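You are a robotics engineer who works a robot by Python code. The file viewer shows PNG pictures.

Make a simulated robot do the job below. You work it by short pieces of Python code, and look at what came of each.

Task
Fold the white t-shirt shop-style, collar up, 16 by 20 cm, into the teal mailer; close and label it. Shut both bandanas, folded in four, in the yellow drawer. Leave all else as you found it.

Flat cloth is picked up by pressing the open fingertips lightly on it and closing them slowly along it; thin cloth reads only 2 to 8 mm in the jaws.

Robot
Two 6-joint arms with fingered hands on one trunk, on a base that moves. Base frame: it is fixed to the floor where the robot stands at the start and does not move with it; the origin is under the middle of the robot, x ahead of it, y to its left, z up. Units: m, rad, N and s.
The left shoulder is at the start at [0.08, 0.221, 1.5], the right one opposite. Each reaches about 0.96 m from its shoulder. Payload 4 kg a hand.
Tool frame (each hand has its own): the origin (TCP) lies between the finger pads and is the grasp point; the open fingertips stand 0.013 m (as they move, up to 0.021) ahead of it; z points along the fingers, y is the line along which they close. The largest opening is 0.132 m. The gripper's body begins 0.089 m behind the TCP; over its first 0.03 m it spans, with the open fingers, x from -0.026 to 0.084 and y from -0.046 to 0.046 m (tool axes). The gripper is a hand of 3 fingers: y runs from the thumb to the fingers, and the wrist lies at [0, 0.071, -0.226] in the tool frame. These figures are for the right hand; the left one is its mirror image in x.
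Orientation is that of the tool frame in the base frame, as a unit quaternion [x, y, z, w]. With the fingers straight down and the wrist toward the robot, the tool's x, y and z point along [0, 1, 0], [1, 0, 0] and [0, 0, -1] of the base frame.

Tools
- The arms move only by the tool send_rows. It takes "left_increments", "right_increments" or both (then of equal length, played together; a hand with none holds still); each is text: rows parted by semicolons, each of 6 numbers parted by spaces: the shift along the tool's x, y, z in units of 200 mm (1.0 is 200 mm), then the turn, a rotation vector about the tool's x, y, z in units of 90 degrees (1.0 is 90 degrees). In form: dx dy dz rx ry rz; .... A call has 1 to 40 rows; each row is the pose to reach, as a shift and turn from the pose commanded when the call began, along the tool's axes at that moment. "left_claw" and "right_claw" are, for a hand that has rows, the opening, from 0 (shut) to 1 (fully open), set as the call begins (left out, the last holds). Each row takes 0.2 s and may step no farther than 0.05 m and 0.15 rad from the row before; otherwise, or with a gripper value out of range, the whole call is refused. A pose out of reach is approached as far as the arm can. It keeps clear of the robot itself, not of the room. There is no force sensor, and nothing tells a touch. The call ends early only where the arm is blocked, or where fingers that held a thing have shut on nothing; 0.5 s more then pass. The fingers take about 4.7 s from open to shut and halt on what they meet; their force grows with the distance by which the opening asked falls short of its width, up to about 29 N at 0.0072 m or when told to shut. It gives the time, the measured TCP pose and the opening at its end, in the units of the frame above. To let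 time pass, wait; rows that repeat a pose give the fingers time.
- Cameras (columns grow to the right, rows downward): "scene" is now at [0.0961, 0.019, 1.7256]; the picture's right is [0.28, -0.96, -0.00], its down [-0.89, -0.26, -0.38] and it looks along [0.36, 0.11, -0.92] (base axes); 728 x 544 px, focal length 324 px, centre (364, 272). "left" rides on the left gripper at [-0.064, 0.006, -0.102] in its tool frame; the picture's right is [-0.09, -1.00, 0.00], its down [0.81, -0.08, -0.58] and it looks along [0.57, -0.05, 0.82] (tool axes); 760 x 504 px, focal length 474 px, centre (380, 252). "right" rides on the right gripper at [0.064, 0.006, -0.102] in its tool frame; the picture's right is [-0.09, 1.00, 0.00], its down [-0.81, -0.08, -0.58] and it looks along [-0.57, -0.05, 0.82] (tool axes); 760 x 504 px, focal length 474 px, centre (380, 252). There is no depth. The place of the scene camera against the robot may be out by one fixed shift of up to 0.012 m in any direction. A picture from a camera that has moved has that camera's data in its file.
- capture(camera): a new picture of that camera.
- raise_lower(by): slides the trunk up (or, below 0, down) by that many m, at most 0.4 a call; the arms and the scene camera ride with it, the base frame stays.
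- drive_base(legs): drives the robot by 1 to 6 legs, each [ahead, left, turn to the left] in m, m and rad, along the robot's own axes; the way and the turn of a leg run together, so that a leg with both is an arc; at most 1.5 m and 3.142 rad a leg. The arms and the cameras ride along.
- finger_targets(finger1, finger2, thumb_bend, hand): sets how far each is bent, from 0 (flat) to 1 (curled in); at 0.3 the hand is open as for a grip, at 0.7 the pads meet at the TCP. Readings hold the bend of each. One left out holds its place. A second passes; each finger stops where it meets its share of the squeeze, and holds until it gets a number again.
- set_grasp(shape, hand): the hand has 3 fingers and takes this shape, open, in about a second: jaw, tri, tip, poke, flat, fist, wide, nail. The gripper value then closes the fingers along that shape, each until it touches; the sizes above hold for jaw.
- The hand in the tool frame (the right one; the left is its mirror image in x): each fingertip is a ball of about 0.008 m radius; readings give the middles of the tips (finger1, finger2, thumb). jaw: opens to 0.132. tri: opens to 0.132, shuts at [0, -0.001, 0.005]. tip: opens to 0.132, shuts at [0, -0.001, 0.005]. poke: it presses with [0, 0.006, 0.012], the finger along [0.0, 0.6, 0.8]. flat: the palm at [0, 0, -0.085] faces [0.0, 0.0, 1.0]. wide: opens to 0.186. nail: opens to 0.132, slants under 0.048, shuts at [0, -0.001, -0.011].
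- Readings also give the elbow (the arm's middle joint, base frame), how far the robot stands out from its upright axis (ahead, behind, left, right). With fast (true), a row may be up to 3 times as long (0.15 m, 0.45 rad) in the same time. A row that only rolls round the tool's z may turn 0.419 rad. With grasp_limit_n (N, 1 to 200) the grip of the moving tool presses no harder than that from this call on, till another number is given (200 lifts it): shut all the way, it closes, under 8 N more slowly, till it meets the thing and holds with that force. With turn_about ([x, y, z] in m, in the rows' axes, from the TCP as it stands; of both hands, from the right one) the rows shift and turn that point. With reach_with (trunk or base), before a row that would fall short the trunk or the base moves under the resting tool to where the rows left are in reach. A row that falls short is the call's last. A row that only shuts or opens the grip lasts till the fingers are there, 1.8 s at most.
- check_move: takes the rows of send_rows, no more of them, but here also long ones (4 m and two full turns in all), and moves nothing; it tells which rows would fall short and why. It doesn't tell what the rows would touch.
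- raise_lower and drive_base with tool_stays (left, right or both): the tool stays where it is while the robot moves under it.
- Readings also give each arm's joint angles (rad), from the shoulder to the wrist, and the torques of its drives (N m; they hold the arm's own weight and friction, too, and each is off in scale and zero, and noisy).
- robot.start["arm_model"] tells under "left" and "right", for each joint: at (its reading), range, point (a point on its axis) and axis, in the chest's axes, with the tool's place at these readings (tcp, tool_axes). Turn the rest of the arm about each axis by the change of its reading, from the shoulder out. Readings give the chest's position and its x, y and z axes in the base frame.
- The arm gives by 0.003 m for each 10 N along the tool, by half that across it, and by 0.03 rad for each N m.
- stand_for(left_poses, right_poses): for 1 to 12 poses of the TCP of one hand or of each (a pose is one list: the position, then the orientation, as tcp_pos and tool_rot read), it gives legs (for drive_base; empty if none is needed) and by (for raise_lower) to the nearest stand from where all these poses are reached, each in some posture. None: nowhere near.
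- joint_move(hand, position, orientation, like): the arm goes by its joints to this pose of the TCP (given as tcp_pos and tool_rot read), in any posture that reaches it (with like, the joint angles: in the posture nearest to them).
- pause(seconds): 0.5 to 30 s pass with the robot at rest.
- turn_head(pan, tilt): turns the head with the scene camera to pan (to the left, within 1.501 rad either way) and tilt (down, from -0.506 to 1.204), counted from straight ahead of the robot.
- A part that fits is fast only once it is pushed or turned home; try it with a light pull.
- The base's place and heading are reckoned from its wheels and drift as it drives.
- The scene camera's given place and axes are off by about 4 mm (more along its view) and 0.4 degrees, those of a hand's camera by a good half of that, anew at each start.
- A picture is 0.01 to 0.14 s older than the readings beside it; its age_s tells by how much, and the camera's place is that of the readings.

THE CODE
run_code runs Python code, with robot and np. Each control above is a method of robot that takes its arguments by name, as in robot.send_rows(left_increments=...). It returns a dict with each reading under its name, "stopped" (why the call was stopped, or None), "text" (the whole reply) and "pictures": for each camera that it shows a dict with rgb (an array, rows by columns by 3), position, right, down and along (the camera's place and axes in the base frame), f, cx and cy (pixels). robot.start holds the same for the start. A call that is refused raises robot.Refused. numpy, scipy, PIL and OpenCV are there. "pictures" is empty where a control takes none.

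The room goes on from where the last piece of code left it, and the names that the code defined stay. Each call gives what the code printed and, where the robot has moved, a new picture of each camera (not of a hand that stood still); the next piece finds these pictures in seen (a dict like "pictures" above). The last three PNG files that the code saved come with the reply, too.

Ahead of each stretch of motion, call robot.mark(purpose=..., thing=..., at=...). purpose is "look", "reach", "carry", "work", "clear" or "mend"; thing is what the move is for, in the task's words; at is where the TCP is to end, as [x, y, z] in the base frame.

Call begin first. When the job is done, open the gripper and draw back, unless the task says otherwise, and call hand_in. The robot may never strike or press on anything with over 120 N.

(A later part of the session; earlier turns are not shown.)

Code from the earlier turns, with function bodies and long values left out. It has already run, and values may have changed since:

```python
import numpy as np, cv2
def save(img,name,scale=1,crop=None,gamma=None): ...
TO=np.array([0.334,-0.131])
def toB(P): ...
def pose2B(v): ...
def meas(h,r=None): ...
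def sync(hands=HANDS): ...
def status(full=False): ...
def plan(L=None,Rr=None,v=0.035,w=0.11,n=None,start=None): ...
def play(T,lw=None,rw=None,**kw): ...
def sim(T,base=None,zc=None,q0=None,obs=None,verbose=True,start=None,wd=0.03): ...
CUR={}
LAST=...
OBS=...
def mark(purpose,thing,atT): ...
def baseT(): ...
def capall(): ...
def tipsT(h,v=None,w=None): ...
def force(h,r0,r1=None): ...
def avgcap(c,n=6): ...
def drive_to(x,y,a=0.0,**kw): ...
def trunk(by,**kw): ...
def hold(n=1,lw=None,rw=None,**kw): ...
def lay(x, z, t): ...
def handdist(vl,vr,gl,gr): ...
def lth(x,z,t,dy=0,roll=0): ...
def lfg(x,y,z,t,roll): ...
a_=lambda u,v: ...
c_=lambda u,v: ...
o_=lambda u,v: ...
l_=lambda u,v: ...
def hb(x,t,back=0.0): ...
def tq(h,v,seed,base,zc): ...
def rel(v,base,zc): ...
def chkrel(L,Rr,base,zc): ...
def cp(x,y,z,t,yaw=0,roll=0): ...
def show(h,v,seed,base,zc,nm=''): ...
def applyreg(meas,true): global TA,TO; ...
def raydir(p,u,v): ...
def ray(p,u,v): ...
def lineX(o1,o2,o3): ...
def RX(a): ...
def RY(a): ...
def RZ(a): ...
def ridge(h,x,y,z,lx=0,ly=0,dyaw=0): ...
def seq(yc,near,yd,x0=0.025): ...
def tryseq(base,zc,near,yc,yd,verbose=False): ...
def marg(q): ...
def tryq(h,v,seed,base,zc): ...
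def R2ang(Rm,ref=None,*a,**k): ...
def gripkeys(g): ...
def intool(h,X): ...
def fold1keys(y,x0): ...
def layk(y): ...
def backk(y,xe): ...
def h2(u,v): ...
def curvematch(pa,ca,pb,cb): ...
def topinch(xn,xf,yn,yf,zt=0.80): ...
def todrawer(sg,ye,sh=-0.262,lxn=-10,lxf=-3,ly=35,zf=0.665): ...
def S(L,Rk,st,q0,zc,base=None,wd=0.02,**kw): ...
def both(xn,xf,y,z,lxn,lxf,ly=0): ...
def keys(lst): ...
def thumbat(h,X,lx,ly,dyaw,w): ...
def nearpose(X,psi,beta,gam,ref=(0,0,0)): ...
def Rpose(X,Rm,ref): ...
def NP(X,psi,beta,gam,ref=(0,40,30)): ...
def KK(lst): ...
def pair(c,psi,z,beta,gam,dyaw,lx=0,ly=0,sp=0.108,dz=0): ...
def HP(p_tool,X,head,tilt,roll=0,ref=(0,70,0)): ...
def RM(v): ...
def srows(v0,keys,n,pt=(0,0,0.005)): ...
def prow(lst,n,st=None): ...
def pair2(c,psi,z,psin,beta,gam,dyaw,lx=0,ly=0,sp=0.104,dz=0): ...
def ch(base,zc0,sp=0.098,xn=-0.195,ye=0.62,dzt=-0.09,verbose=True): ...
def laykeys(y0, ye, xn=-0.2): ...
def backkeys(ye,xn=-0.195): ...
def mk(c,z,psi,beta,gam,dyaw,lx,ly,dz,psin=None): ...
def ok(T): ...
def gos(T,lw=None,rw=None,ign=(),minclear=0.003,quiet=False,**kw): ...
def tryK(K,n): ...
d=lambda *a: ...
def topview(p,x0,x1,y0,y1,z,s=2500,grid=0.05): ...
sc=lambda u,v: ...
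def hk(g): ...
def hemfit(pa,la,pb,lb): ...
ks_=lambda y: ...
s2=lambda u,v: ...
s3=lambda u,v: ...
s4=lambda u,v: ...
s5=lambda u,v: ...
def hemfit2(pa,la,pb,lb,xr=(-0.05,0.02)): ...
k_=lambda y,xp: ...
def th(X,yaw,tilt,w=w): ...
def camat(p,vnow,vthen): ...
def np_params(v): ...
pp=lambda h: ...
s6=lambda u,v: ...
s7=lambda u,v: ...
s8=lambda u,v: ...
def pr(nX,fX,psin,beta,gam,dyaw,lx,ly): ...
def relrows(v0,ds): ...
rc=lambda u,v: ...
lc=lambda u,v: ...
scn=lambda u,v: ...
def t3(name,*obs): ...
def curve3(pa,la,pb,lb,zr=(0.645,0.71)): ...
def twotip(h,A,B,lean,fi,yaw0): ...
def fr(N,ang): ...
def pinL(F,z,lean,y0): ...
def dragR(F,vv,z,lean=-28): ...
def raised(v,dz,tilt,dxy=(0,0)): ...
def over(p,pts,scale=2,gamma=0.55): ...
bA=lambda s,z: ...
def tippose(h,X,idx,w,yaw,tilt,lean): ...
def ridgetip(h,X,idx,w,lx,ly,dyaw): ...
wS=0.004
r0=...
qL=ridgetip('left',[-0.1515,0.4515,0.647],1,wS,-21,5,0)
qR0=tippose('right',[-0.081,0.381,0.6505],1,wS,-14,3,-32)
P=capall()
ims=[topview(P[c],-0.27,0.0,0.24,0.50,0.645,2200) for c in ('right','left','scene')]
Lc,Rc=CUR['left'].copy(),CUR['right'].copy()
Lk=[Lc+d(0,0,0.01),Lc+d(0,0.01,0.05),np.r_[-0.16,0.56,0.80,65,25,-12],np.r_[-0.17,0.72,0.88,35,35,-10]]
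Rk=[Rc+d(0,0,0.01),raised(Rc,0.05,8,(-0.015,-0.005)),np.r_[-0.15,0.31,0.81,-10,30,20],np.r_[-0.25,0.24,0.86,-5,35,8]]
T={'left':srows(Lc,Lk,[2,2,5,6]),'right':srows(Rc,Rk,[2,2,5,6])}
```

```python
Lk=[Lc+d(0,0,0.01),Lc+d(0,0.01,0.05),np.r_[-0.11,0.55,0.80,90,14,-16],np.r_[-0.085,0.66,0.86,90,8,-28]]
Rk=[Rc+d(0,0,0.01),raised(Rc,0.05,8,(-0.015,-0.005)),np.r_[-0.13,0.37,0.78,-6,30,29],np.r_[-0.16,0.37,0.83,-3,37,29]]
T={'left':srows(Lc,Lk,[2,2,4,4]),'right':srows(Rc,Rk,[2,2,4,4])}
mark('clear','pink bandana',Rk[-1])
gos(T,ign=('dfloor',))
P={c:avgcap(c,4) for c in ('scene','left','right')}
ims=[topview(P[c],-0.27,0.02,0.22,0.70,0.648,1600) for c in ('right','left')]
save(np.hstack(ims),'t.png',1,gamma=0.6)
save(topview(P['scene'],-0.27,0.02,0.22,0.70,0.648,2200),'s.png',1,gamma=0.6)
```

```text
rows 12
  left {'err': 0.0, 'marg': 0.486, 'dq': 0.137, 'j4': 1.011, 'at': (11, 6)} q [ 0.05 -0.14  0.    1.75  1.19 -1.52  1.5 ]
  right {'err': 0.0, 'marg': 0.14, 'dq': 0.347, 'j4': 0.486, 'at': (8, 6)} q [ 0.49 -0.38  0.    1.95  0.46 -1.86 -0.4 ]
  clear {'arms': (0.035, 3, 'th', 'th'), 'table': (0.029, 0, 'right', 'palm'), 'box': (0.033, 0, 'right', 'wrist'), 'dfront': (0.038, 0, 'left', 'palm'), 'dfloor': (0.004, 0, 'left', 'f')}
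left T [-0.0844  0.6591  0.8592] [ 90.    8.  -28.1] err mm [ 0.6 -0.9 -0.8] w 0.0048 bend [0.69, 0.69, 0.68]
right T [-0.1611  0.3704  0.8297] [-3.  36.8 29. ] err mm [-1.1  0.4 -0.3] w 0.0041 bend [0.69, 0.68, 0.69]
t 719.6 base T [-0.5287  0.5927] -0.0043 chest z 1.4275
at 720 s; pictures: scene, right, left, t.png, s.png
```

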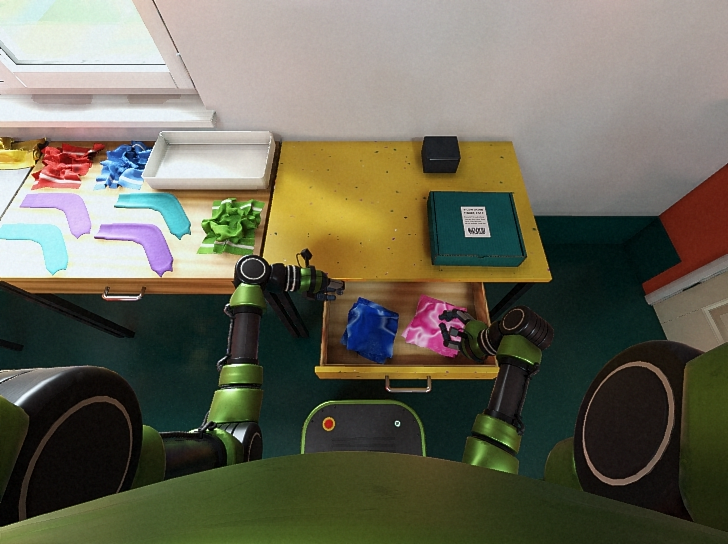

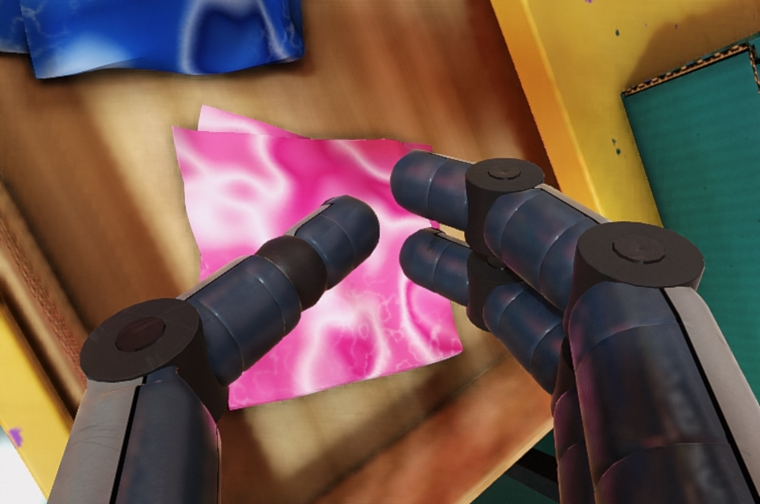

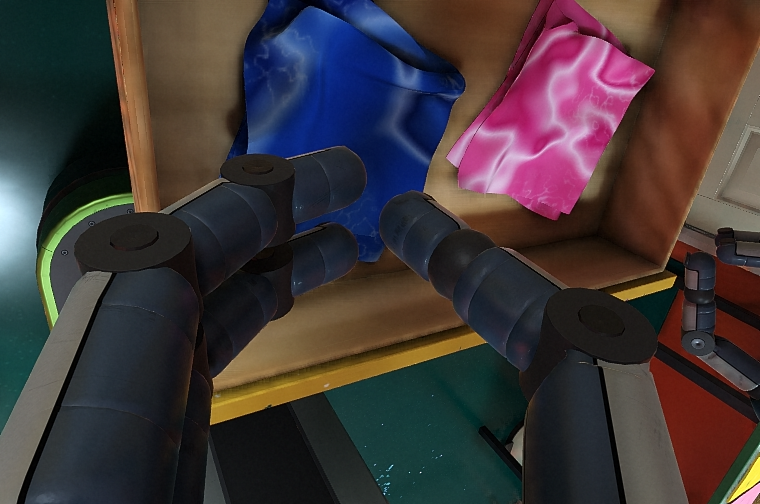

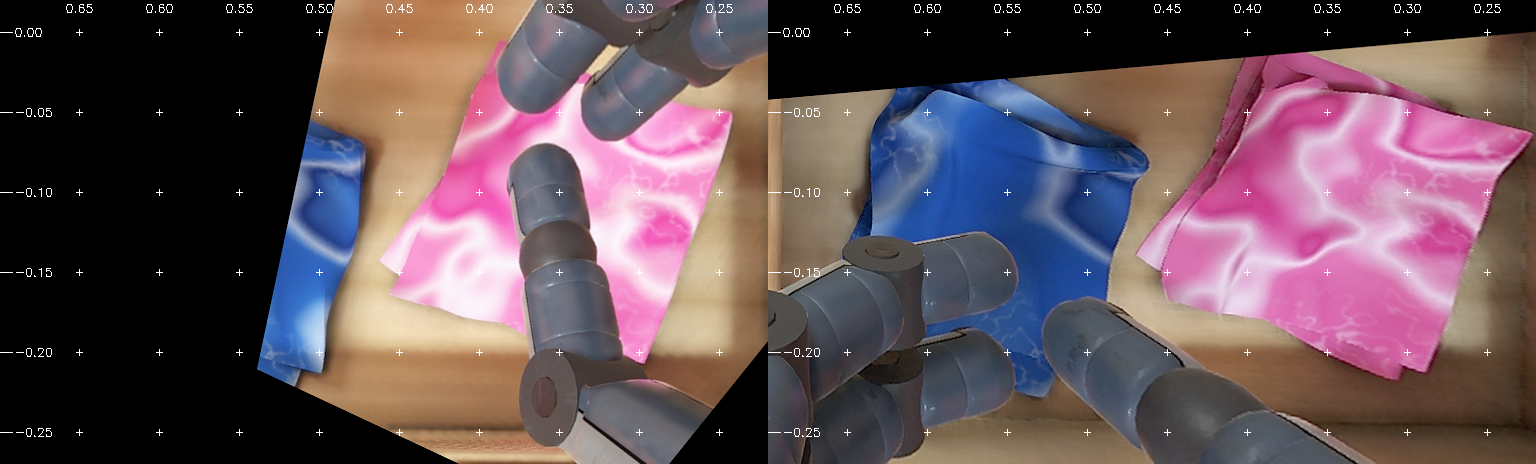

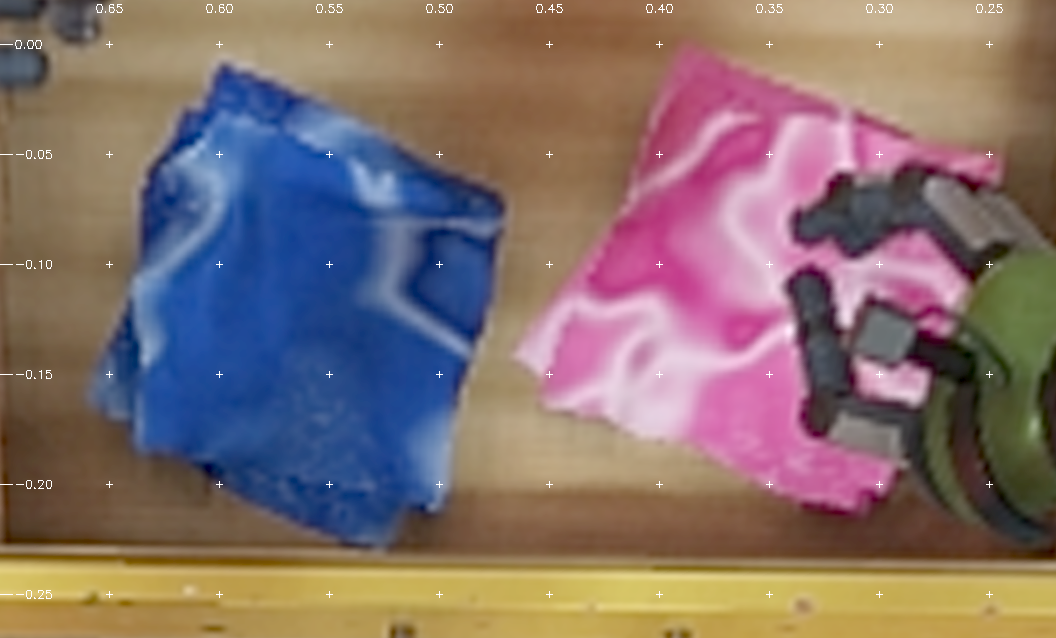

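```python
import inspect
P=capall()
print(status())
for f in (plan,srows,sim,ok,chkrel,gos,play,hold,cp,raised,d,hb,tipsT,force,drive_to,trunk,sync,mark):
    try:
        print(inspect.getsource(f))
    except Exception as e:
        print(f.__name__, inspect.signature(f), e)
print(OBS)
print(CUR)
save(P['scene']['rgb'],'s.png',scale=2)
```

```text
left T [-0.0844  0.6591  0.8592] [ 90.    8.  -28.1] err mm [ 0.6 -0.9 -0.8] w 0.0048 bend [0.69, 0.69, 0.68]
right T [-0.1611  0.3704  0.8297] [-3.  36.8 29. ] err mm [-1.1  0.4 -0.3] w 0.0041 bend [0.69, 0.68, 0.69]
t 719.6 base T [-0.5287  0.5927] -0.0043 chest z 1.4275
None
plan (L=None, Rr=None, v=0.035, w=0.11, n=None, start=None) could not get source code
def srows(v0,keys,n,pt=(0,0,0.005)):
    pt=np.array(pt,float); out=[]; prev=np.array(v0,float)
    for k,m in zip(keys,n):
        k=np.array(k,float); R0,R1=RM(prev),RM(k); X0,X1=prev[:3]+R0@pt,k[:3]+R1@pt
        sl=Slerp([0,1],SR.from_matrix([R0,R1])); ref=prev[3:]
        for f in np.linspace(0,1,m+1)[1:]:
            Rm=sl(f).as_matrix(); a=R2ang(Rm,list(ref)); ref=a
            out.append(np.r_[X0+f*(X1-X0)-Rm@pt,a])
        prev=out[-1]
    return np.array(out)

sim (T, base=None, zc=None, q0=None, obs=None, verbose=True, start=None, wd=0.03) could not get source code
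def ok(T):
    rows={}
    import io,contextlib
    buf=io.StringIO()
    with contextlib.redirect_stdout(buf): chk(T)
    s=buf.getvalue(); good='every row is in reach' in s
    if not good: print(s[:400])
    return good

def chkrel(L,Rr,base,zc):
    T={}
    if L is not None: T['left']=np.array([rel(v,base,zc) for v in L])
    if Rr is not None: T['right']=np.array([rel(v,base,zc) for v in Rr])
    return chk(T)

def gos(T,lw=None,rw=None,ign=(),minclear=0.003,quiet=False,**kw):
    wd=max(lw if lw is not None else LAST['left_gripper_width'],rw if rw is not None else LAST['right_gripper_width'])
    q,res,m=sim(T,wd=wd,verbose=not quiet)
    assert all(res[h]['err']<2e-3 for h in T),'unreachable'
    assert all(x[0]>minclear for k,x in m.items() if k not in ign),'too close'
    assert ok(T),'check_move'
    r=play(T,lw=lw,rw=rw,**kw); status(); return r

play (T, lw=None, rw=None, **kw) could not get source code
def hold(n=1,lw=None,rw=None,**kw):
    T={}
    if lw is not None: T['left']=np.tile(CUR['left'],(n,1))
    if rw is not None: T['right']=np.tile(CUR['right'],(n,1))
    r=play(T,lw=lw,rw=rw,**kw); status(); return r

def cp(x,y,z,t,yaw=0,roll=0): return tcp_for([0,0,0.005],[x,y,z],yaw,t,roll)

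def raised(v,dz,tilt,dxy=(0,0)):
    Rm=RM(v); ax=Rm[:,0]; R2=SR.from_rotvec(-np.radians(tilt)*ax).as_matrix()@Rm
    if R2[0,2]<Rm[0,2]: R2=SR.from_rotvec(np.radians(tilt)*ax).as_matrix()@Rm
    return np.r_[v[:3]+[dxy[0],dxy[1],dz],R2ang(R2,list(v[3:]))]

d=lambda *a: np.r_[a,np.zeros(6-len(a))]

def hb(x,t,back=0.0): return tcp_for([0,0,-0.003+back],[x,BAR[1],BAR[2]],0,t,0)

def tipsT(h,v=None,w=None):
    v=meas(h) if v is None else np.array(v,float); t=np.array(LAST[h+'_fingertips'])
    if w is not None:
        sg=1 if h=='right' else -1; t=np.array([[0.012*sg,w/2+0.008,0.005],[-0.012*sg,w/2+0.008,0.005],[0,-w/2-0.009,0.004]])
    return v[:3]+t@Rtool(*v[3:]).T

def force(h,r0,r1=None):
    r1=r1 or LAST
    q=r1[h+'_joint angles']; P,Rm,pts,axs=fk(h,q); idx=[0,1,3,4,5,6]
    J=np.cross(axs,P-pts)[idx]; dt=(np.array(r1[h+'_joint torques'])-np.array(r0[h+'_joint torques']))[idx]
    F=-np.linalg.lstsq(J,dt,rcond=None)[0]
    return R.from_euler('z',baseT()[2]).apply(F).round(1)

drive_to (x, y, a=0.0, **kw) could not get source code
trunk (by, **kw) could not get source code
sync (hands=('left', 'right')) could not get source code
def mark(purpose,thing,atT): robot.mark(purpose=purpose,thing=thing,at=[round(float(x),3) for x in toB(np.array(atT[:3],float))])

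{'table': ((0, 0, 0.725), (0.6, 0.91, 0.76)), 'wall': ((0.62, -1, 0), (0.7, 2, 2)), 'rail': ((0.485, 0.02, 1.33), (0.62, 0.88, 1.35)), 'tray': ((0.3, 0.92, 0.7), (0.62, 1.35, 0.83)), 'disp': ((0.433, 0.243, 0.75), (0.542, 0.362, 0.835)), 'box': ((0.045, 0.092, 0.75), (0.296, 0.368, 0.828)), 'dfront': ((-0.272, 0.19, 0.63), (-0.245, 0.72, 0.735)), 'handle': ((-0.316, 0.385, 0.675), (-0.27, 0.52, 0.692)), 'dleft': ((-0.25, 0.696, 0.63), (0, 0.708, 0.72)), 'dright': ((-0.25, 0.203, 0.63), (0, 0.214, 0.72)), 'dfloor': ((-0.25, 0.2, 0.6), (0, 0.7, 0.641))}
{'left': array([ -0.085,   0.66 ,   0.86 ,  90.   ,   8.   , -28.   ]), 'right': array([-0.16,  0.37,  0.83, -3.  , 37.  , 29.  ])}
at 720 s; pictures: s.png
```

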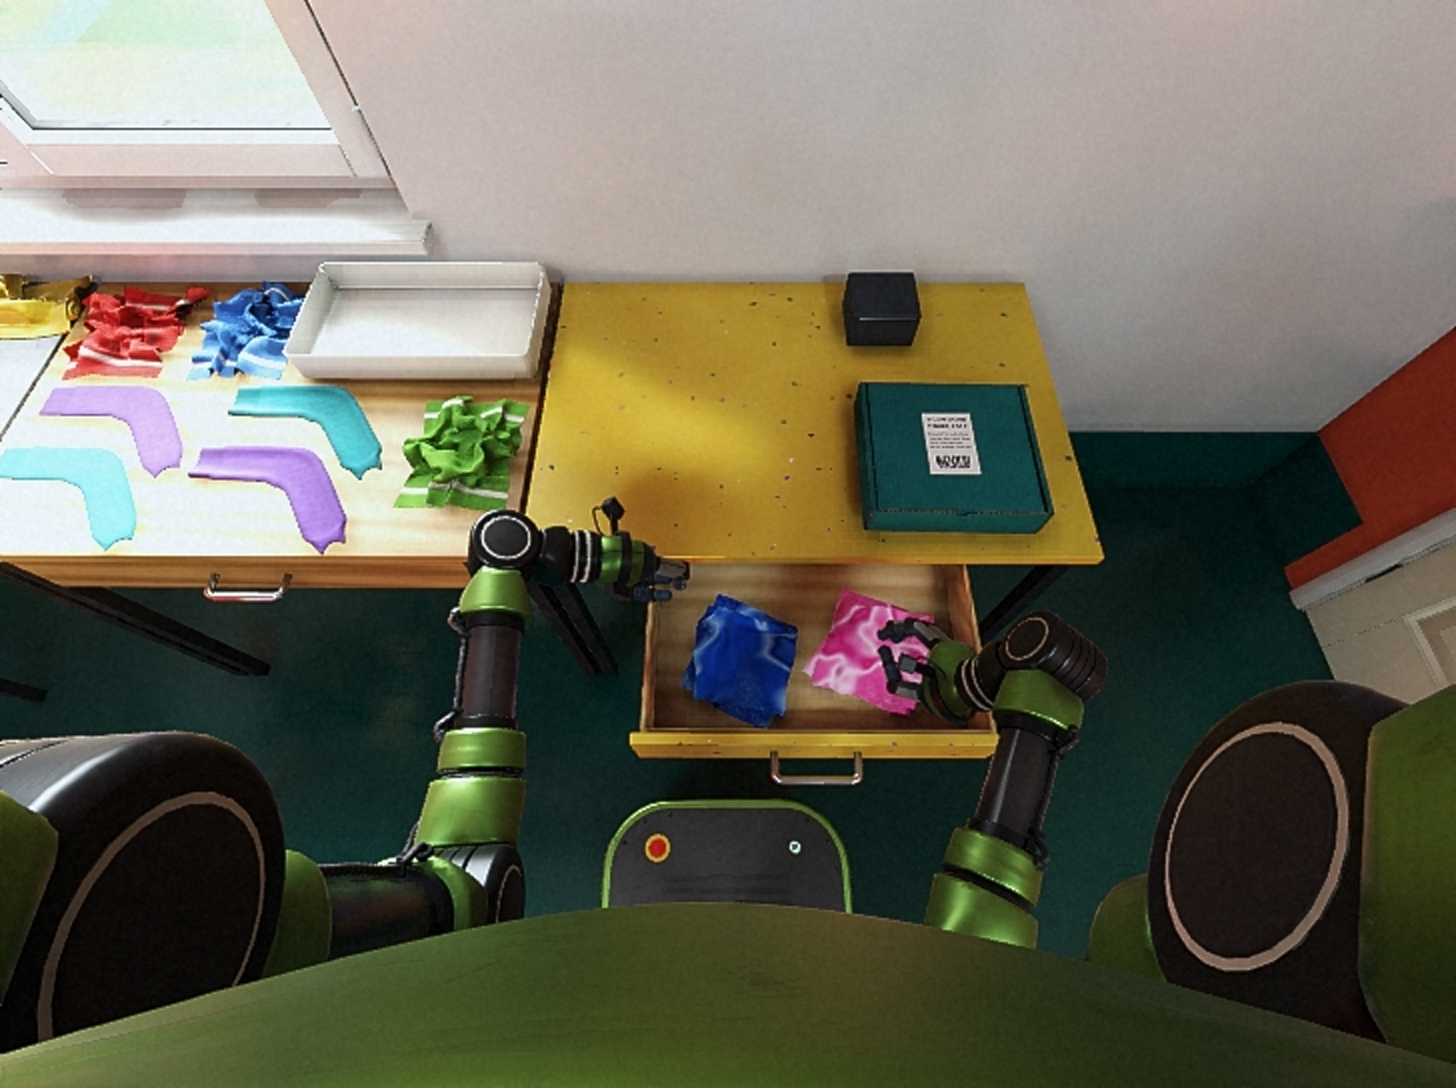

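```python
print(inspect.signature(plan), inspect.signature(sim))
for y in (0.33,0.30,0.27):
  for t0 in (35,45):
    K=[cp(-0.30,y,0.79,t0-5),cp(-0.305,y,0.69,t0),cp(-0.28,y,0.69,t0),cp(-0.12,y,0.685,58),cp(-0.005,y,0.68,70)]
    T=plan(None,K,v=0.03)
    print(y,t0,len(T['right']),ok(T))
    q,res,m=sim(T,wd=0.004,verbose=False)
    print({k:(round(v[0],3),)+tuple(v[1:]) for k,v in m.items() if v[0]<0.05})
```

```text
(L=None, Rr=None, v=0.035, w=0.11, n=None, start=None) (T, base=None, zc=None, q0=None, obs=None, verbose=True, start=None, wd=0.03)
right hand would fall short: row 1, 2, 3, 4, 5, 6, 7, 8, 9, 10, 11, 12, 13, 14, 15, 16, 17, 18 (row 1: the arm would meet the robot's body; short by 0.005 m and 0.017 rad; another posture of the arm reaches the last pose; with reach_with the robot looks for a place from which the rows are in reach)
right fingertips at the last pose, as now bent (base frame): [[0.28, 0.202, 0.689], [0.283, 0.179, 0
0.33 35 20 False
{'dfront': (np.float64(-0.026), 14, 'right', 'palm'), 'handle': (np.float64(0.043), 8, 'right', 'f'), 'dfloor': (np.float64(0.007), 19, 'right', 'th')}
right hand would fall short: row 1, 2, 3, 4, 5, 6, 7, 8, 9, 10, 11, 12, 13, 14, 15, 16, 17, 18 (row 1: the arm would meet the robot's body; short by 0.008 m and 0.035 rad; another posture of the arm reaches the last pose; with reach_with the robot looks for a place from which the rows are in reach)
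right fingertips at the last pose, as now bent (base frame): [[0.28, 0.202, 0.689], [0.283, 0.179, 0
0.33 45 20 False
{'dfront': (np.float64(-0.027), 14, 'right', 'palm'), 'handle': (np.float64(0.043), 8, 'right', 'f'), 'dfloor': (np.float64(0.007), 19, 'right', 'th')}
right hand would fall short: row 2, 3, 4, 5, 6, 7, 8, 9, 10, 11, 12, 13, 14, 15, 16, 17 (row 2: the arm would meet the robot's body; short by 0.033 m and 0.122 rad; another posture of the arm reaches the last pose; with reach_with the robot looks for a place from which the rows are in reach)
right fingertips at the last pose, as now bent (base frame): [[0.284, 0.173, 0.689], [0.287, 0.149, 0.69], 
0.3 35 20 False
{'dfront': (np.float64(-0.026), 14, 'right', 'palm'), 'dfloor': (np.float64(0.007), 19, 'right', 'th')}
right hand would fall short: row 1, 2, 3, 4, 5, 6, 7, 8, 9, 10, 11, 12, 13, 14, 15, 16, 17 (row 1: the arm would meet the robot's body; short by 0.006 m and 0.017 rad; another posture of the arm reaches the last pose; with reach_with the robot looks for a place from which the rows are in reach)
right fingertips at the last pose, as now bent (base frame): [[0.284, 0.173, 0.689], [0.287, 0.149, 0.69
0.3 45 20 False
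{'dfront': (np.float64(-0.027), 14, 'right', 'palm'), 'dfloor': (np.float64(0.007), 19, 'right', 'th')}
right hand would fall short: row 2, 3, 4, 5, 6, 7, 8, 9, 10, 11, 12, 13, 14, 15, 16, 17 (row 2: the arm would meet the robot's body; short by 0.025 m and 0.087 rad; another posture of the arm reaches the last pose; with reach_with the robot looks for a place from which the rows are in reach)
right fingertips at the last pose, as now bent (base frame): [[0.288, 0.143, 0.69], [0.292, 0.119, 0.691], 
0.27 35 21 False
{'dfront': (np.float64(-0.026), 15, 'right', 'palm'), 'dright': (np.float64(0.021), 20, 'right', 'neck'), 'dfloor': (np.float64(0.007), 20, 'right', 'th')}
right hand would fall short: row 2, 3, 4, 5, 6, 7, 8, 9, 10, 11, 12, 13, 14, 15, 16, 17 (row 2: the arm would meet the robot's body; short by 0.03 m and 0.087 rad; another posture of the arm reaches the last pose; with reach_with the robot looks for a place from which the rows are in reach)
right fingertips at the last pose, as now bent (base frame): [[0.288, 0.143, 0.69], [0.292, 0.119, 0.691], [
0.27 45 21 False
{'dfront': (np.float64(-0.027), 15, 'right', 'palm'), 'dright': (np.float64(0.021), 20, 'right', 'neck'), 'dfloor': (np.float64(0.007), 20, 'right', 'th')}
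at 720 s; pictures: scene
```

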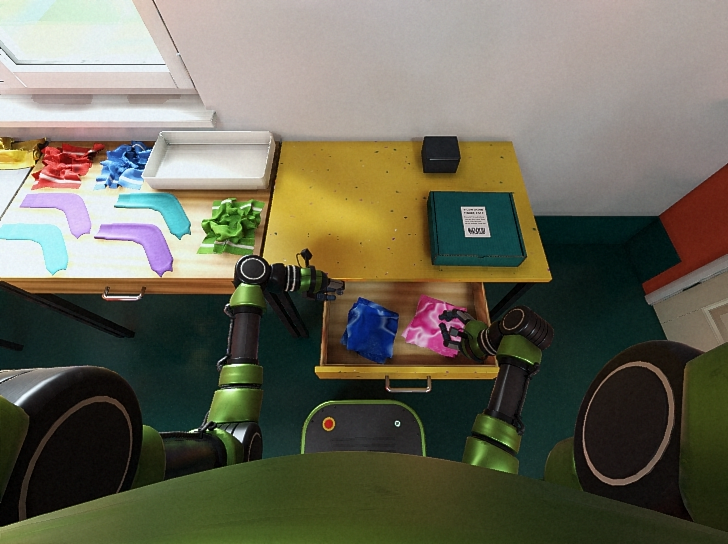

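```python
import io,contextlib
print(LAST['left_elbow'] if 'left_elbow' in LAST else [k for k in LAST.keys()])
print(LAST.get('right_elbow'))
print(LAST['left_joint angles'],LAST['right_joint angles'])
def tryit(L,Rr,base,zc):
    buf=io.StringIO()
    with contextlib.redirect_stdout(buf): chkrel(L,Rr,base,zc)
    return buf.getvalue()[:260]
for y in (0.60,0.66):
    K=[cp(-0.22,0.67,0.85,20,45,-15),cp(-0.305,y,0.79,30),cp(-0.305,y,0.69,35),cp(-0.28,y,0.69,35),cp(-0.12,y,0.685,58),cp(-0.005,y,0.68,70)]
    T=plan(K,None,v=0.03)
    print(y,len(T['left']),ok(T))
```

```text
[-0.238, 0.603, 1.051]
[-0.267, 0.202, 1.065]
[0.052, -0.124, 0.0, 1.726, 1.194, -1.522, 1.492] [0.478, -0.38, 0.0, 1.939, 0.464, -1.848, -0.393]
0.6 34 True
0.66 34 True
at 720 s; pictures: scene
```

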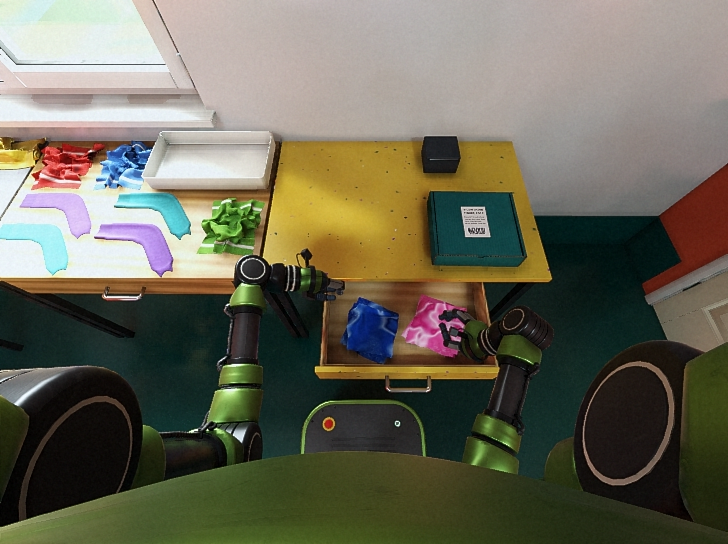

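```python
y=0.57
KA=[cp(-0.22,0.63,0.85,20,45,-15),cp(-0.305,y,0.78,32),cp(-0.302,y,0.688,38)]
KB=[cp(-0.28,y,0.688,38),cp(-0.12,y,0.684,58),cp(-0.005,y,0.68,70)]
TA=plan(KA,None,v=0.035,w=0.13)
print(len(TA['left']),ok(TA))
q,res,m=sim(TA,wd=0.004,verbose=True)
print({k:(round(float(v[0]),3),)+tuple(v[1:]) for k,v in m.items() if v[0]<0.08})
T=plan(KA+KB,None,v=0.035,w=0.13)
print(len(T['left']),ok(T))
q,res,m=sim(T,wd=0.004,verbose=True)
print({k:(round(float(v[0]),3),)+tuple(v[1:]) for k,v in m.items() if v[0]<0.08})
print(np.round(T['left'],3))
print(tipsT('left',KB[-1]), tipsT('left',KB[0]))
```

```text
Traceback (most recent call last):
  File "code407", line 5, in <module>
    print(len(TA['left']),ok(TA))
                          ~~^^^^
  File "code305", line 5, in ok
    with contextlib.redirect_stdout(buf): chk(T)
                                          ~~~^^^
  File "code36", line 5, in rows_for
    p,Rm=pose2B(s); rv=R.from_matrix(R0_.T@Rm).as_rotvec(); n=np.linalg.norm(rv)
         ~~~~~~^^^
  File "code6", line 8, in toB
    P=np.array(P,float); c,s_=np.cos(TA),np.sin(TA)
                              ~~~~~~^^^^
TypeError: loop of ufunc does not support argument 0 of type dict which has no callable cos method
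at 720 s; pictures: none, as the robot has not moved
```

```python
import dis
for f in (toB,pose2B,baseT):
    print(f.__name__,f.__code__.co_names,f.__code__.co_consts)
G=dict(globals())
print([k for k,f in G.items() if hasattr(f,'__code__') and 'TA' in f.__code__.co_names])
print({k:v for k,v in LAST.items() if 'base' in k})
print([ (k,v) for k,v in G.items() if k.startswith('T') and isinstance(v,(float,np.floating,np.ndarray)) and np.size(v)<10])
print(LAST['left_tcp_pos'],LAST['right_tcp_pos'])
print(P['scene'].keys())
```

```text
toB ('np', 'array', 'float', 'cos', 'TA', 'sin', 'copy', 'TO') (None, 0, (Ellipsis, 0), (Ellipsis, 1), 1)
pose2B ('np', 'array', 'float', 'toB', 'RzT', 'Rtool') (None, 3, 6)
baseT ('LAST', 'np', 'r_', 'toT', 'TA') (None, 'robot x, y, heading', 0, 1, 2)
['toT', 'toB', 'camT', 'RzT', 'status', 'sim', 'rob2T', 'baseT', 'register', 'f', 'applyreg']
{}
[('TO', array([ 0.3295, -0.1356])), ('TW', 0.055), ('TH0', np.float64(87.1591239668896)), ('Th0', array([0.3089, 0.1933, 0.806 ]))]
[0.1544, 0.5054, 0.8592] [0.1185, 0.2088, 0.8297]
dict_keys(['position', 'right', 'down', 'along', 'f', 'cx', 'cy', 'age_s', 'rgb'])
at 720 s; pictures: none, as the robot has not moved
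```

```python
print(LAST['robot x, y, heading'])
ests=[]
for B,Tt in ((LAST['left_tcp_pos'],[-0.0844,0.6591]),(LAST['right_tcp_pos'],[-0.1611,0.3704]),(LAST['robot x, y, heading'],[-0.5287,0.5927])):
    b=np.array(B[:2])-TO; ests.append(np.arctan2(b[1],b[0])-np.arctan2(Tt[1],Tt[0]))
print(ests,np.degrees(ests), LAST['robot x, y, heading'][2]+0.0043)
TA=float(np.mean(ests))
status()
```

```text
[-0.2764, 0.3779, 0.135]
[np.float64(0.13932100678251857), np.float64(0.13943731959964123), np.float64(0.13936573362193672)] [7.9825 7.9892 7.9851] 0.1393
left T [-0.0844  0.6591  0.8592] [ 90.    8.  -28.1] err mm [ 0.6 -0.9 -0.8] w 0.0048 bend [0.69, 0.69, 0.68]
right T [-0.1611  0.3704  0.8297] [-3.  36.8 29. ] err mm [-1.1  0.4 -0.3] w 0.0041 bend [0.69, 0.68, 0.69]
t 719.6 base T [-0.5287  0.5927] -0.0044 chest z 1.4275
at 720 s; pictures: none, as the robot has not moved
```

```python
yy=0.57
KeysA=[cp(-0.22,0.63,0.85,20,45,-15),cp(-0.305,yy,0.78,32),cp(-0.302,yy,0.688,38)]
KeysB=[cp(-0.28,yy,0.688,38),cp(-0.12,yy,0.684,58),cp(-0.005,yy,0.68,70)]
Tapp=plan(KeysA,None,v=0.035,w=0.13)
print(len(Tapp['left']),ok(Tapp))
q,res,m=sim(Tapp,wd=0.004,verbose=True)
print({k:(round(float(v[0]),3),)+tuple(v[1:]) for k,v in m.items() if v[0]<0.08})
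Tall=plan(KeysA+KeysB,None,v=0.035,w=0.13)
print(len(Tall['left']),ok(Tall))
q,res,m=sim(Tall,wd=0.004,verbose=True)
print({k:(round(float(v[0]),3),)+tuple(v[1:]) for k,v in m.items() if v[0]<0.08})
print(np.round(Tall['left'],3))
print(tipsT('left',KeysB[-1]), tipsT('left',KeysB[0]))
```

```text
23 True
rows 23
  left {'err': 0.0, 'marg': 0.378, 'dq': 0.14, 'j4': 1.538, 'at': (16, 6)} q [-1.34 -0.28  0.    1.54  0.04 -1.27  1.33]
  clear {'dfront': (0.011, 22, 'left', 'f'), 'handle': (0.038, 22, 'left', 'f'), 'dfloor': (0.058, 22, 'left', 'f')}
{'dfront': (0.011, 22, 'left', 'f'), 'handle': (0.038, 22, 'left', 'f'), 'dfloor': (0.058, 22, 'left', 'f')}
34 True
rows 34
  left {'err': 0.0, 'marg': 0.374, 'dq': 0.141, 'j4': 0.777, 'at': (16, 6)} q [-0.77  0.15  0.    0.78 -0.62 -0.64  1.23]
  clear {'dfront': (-0.027, 27, 'left', 'palm'), 'handle': (0.038, 21, 'left', 'f'), 'dfloor': (0.007, 33, 'left', 'th')}
{'dfront': (-0.027, 27, 'left', 'palm'), 'handle': (0.038, 21, 'left', 'f'), 'dfloor': (0.007, 33, 'left', 'th')}
[[ -0.093   0.659   0.86   87.56    8.651 -27.304]
 [ -0.104   0.657   0.859  84.141   9.562 -26.34 ]
 [ -0.118   0.654   0.859  79.92   10.688 -25.152]
 [ -0.134   0.652   0.859  75.072  11.981 -23.784]
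 [ -0.151   0.648   0.858  69.773  13.394 -22.28 ]
 [ -0.168   0.645   0.858  64.199  14.88  -20.684]
 [ -0.185   0.641   0.857  58.527  16.393 -19.042]
 [ -0.201   0.637   0.856  52.932  17.885 -17.397]
 [ -0.215   0.633   0.855  47.589  19.31  -15.793]
 [ -0.227   0.629   0.854  42.472  20.635 -14.209]
 [ -0.24    0.622   0.851  36.545  21.935 -12.305]
 [ -0.253   0.614   0.846  29.981  23.233 -10.147]
 [ -0.266   0.605   0.84   23.188  24.538  -7.882]
 [ -0.278   0.595   0.832  16.576  25.86   -5.655]
 [ -0.289   0.586   0.823  10.554  27.208  -3.612]
 [ -0.298   0.579   0.813   5.532  28.592  -1.898]
 [ -0.304   0.573   0.801   1.918  30.02   -0.66 ]
 [ -0.307   0.57    0.789   0.123  31.503  -0.043]
 [ -0.308   0.57    0.77    0.     33.247   0.   ]
 [ -0.307   0.57    0.736   0.     35.469   0.   ]
 [ -0.306   0.57    0.704   0.     37.344   0.   ]
 [ -0.304   0.57    0.692   0.     38.      0.   ]
 [ -0.275   0.57    0.692   0.     38.097   0.   ]
 [ -0.249   0.57    0.692   0.     39.732   0.   ]
 [ -0.222   0.57    0.691   0.     42.909   0.   ]
 [ -0.195   0.57    0.69    0.     47.      0.   ]
 [ -0.169   0.57    0.689   0.     51.38    0.   ]
 [ -0.144   0.57    0.687   0.     55.425   0.   ]
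 [ -0.119   0.57    0.686   0.     58.544   0.   ]
 [ -0.093   0.57    0.685   0.     61.389   0.   ]
 [ -0.066   0.57    0.684   0.     64.229   0.   ]
 [ -0.041   0.57    0.683   0.     66.792   0.   ]
 [ -0.021   0.57    0.682   0.     68.807   0.   ]
 [ -0.01    0.57    0.682   0.     70.      0.   ]]
[[-0.0015  0.5585  0.6886]
 [-0.001   0.5818  0.6895]
 [-0.0104  0.5703  0.6699]] [[-0.2725  0.5585  0.6935]
 [-0.2716  0.5818  0.6939]
 [-0.2899  0.5703  0.6823]]
at 720 s; pictures: scene
```

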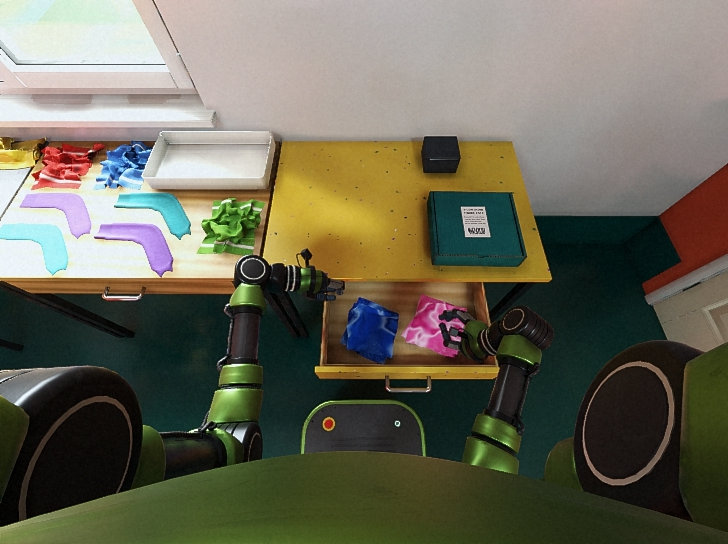

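```python
KeysA=[cp(-0.22,0.63,0.85,20,45,-15),cp(-0.308,yy,0.78,32),cp(-0.306,yy,0.688,38)]
Tapp=plan(KeysA,None,v=0.035,w=0.13)
mark('reach','yellow drawer',KeysA[-1])
r=gos(Tapp,quiet=True)
print(r['stopped'])
assert r['stopped'] is None
rfree=dict(LAST)
KeysB=[cp(-0.275,yy,0.688,38),cp(-0.13,yy,0.684,57),cp(-0.018,yy,0.68,70)]
Tp=plan(KeysB,None,v=0.022,w=0.1)
print(len(Tp['left']),np.round(np.diff(np.r_[CUR['left'][0],Tp['left'][:,0]]),3))
mark('work','yellow drawer',KeysB[-1])
r=gos(Tp,ign=('dfront','handle','dfloor','dleft','dright'),quiet=True)
print(r['stopped'])
P=capall()
save(P['scene']['rgb'],'s.png',scale=2)
```

```text
left T [-0.309   0.5702  0.6905] [-0.2 38.2 -0.1] err mm [ 0.1  0.2 -1.4] w 0.0048 bend [0.69, 0.69, 0.68]
right T [-0.1615  0.3703  0.8298] [-2.8 36.9 29.2] err mm [-1.5  0.3 -0.2] w 0.0041 bend [0.69, 0.68, 0.69]
t 724.8 base T [-0.5287  0.5927] -0.0044 chest z 1.4275
None
15 [0.012 0.017 0.018 0.02  0.021 0.022 0.022 0.022 0.021 0.021 0.023 0.022 0.02  0.016 0.009]
left T [-0.0257  0.5692  0.6801] [-1.6 70.  -1.4] err mm [-3.  -0.8 -1.6] w 0.0043 bend [0.68, 0.68, 0.68]
right T [-0.1616  0.37    0.8297] [-2.8 36.9 29.2] err mm [-1.6 -0.  -0.3] w 0.0041 bend [0.69, 0.68, 0.69]
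t 728.3 base T [-0.5287  0.5927] -0.0044 chest z 1.4275
None
at 728 s; pictures: scene, left, s.png
```

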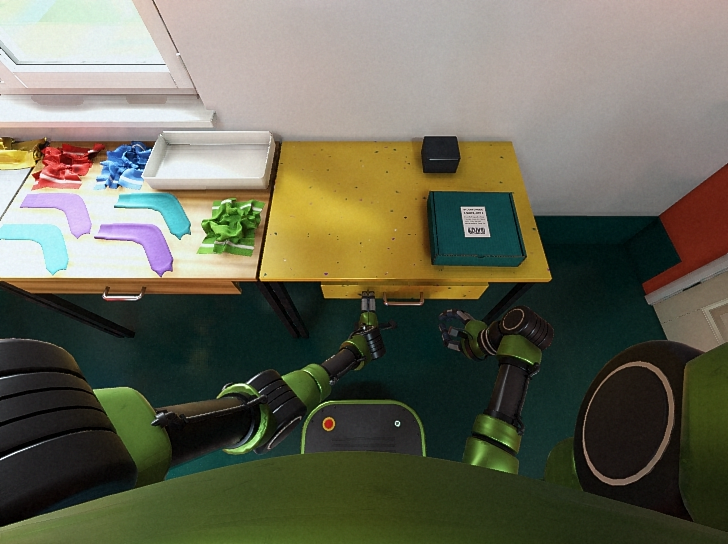

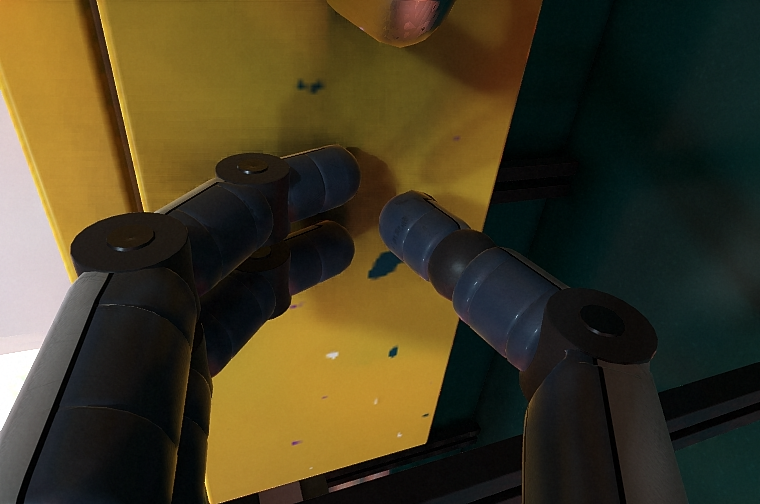

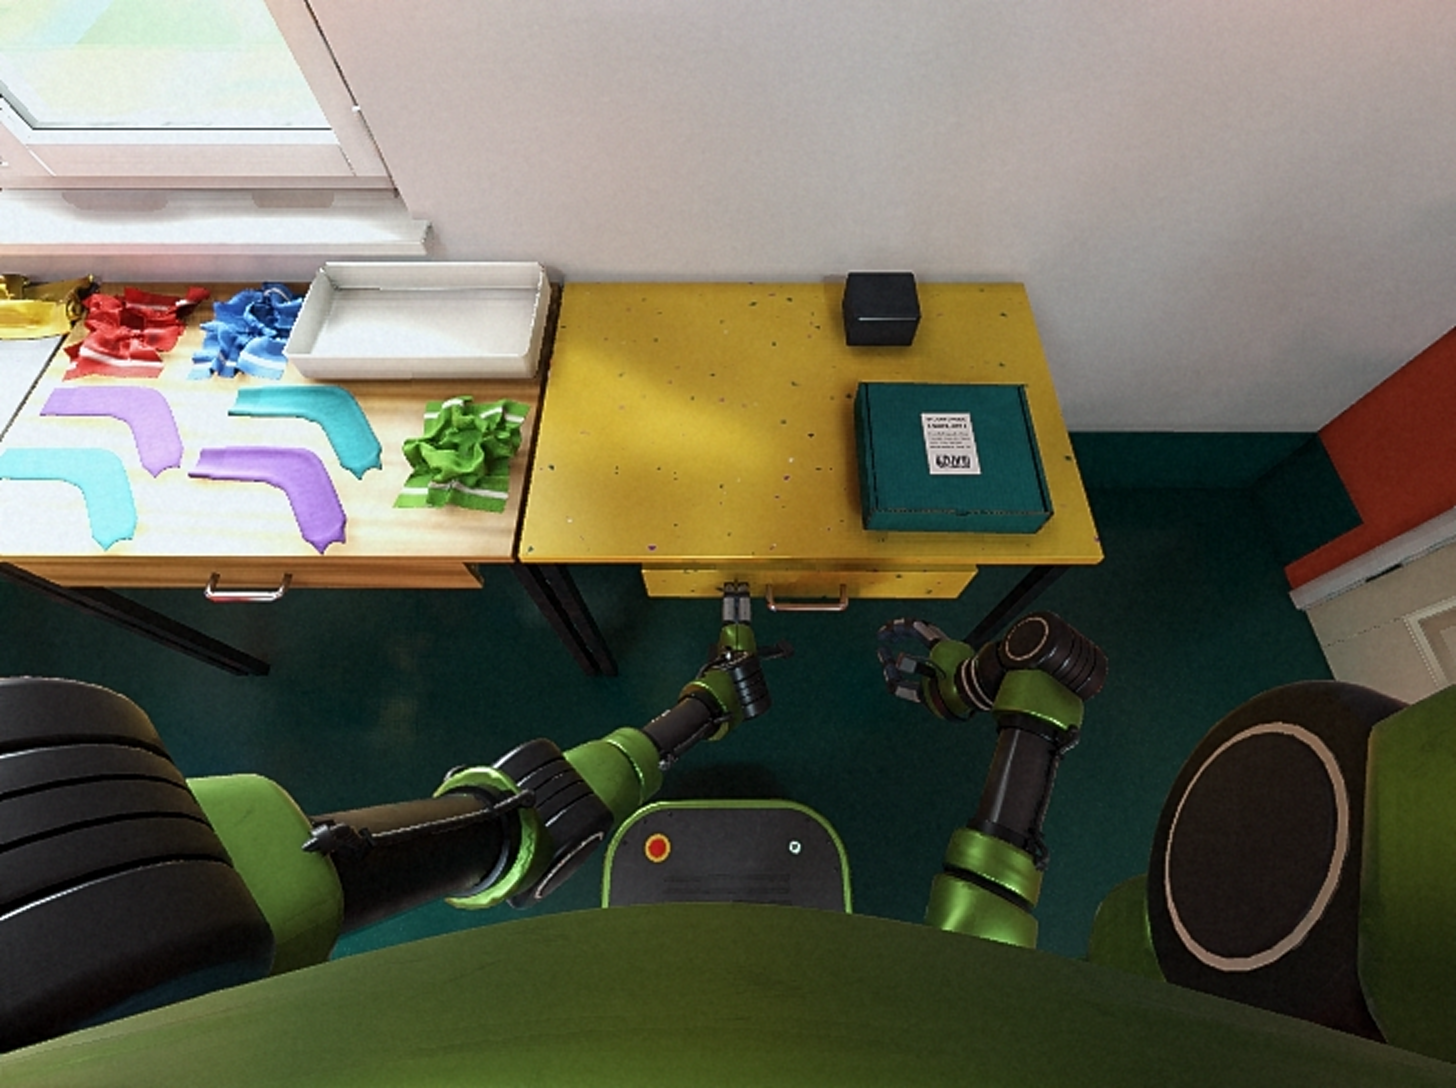

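```python
r0=dict(LAST); x0=meas('left')[0]
print(tipsT('left'))
goal=cp(-0.004,yy,0.68,70)
Tp={'left':srows(CUR['left'],[goal],[4])}
mark('work','yellow drawer',goal)
r=gos(Tp,ign=('dfront','handle','dfloor','dleft','dright'),quiet=True)
print(r['stopped'],force('left',r0),meas('left')[0]-x0)
print(tipsT('left'))
P=capall()
save(P['scene']['rgb'],'s.png',scale=5,crop=(290,255,520,335))
```

```text
[[-0.0164  0.5558  0.6887]
 [-0.016   0.5815  0.6898]
 [-0.0263  0.5695  0.6683]]
left T [-0.0121  0.5691  0.681 ] [-1.3 70.  -1.1] err mm [-3.4 -0.9 -0.7] w 0.005 bend [0.69, 0.69, 0.68]
right T [-0.1617  0.37    0.8298] [-2.8 36.9 29.2] err mm [-1.7 -0.  -0.2] w 0.0041 bend [0.69, 0.68, 0.69]
t 729.6 base T [-0.5287  0.5927] -0.0044 chest z 1.4275
None [-0.2  1.1  2.1] 0.013619154326398722
[[-0.0039  0.5565  0.6888]
 [-0.0039  0.5813  0.6885]
 [-0.0127  0.5694  0.6692]]
at 730 s; pictures: scene, left, s.png
```

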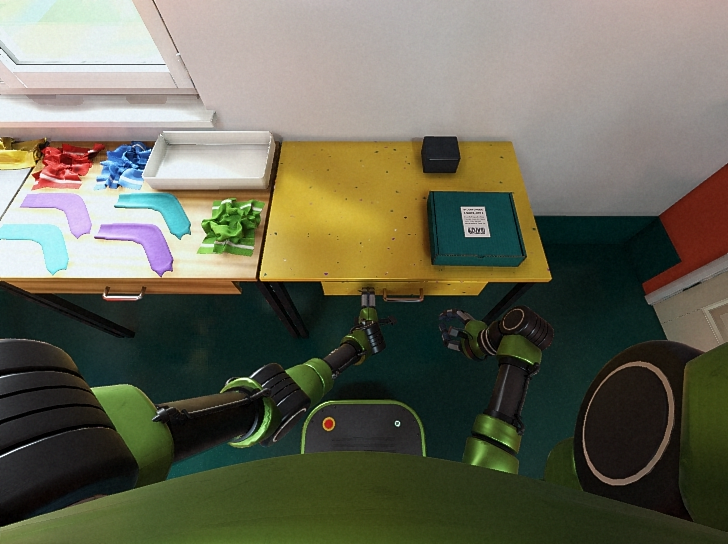

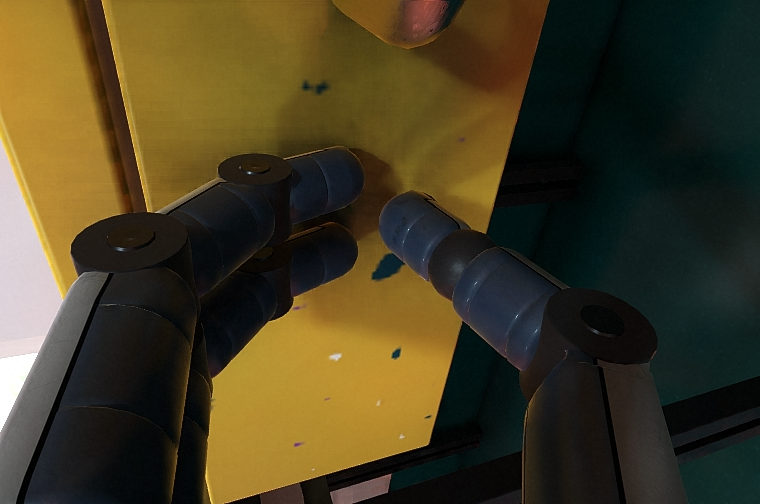

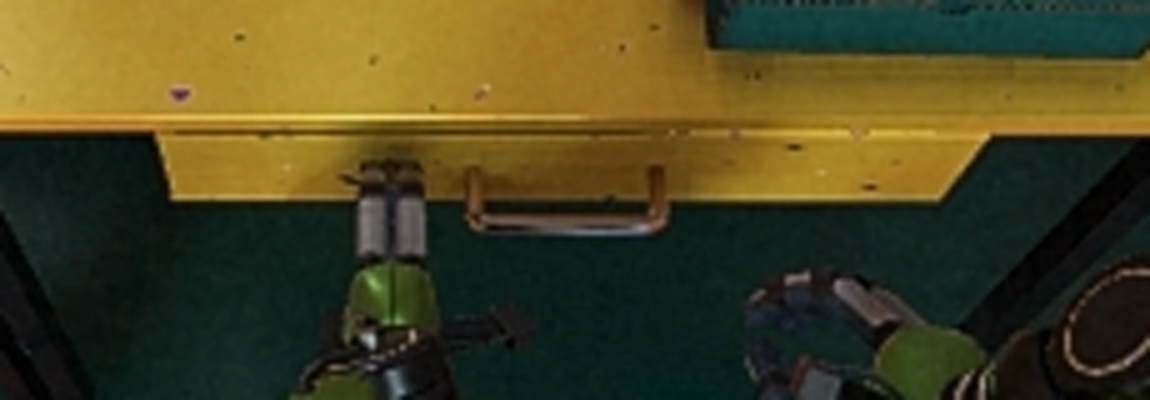

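```python
r1=dict(LAST); x1=meas('left')[0]
goal=cp(0.001,yy,0.68,70)
Tp={'left':srows(CUR['left'],[goal],[2])}
mark('work','yellow drawer',goal)
r=gos(Tp,ign=('dfront','handle','dfloor','dleft','dright'),quiet=True)
print(r['stopped'],force('left',r1),meas('left')[0]-x1)
print(tipsT('left'))
P=capall()
save(P['scene']['rgb'],'s.png',scale=5,crop=(290,255,520,335))
```

```text
left T [-0.0081  0.5692  0.681 ] [-1.4 70.1 -1.3] err mm [-4.4 -0.8 -0.7] w 0.0048 bend [0.69, 0.69, 0.68]
right T [-0.1621  0.3699  0.8299] [-2.8 36.9 29.2] err mm [-2.1 -0.1 -0.1] w 0.0041 bend [0.69, 0.68, 0.69]
t 730.4 base T [-0.5287  0.5927] -0.0044 chest z 1.4275
None [-1.6 -1.6 -1.3] 0.003945536272330741
[[ 0.      0.5566  0.6888]
 [ 0.      0.5814  0.6885]
 [-0.0088  0.5695  0.6692]]
at 730 s; pictures: scene, left, s.png
```

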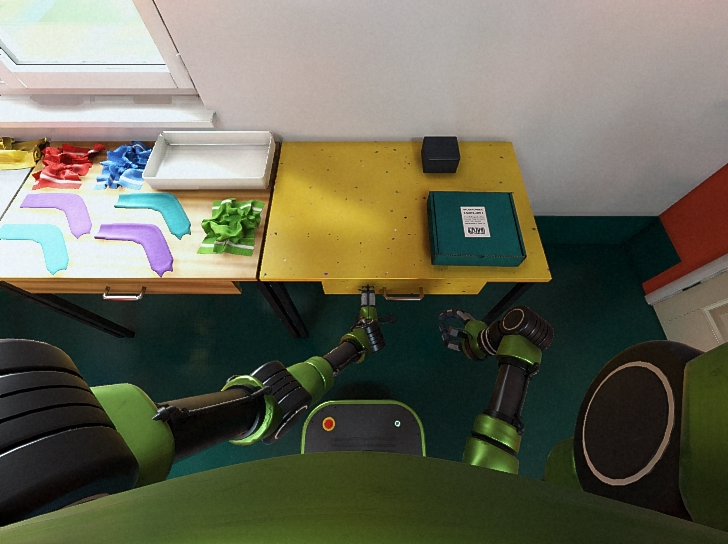

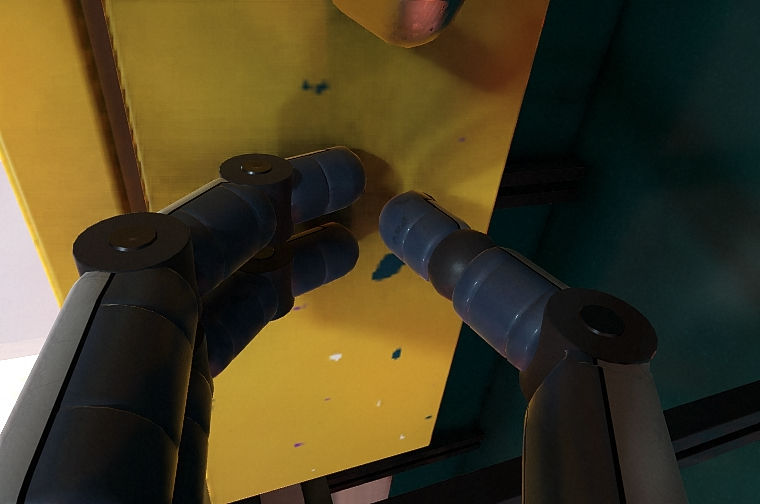

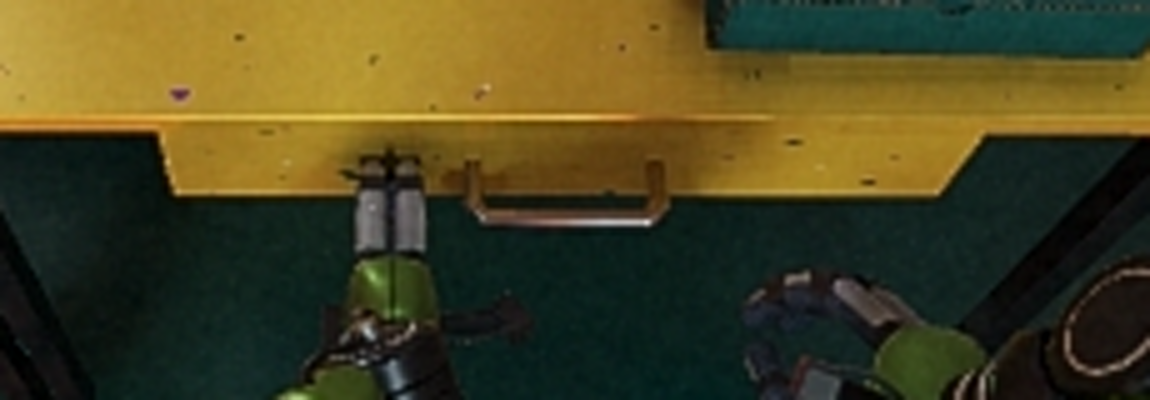

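```python
r2=dict(LAST); x2=meas('left')[0]; Pprev=P
goal=cp(0.005,yy,0.68,70)
Tp={'left':srows(CUR['left'],[goal],[2])}
mark('work','yellow drawer',goal)
r=gos(Tp,ign=('dfront','handle','dfloor','dleft','dright'),quiet=True)
print(r['stopped'],force('left',r2),meas('left')[0]-x2)
print(tipsT('left'))
P=capall()
save(P['scene']['rgb'],'s.png',scale=5,crop=(290,255,520,335))
```

```text
left T [-0.0069  0.5694  0.6815] [-1.5 70.2 -1.3] err mm [-7.2 -0.6 -0.2] w 0.0043 bend [0.7, 0.7, 0.68]
right T [-0.1629  0.3699  0.8302] [-2.8 36.9 29.2] err mm [-2.9 -0.1  0.2] w 0.0041 bend [0.69, 0.68, 0.69]
t 731.4 base T [-0.5288  0.5926] -0.0044 chest z 1.4276
None [-14.2   3.5  14.7] 0.001243933229793201
[[-0.0008  0.5577  0.689 ]
 [ 0.0009  0.5812  0.6876]
 [-0.0075  0.5697  0.6697]]
at 731 s; pictures: scene, s.png
```

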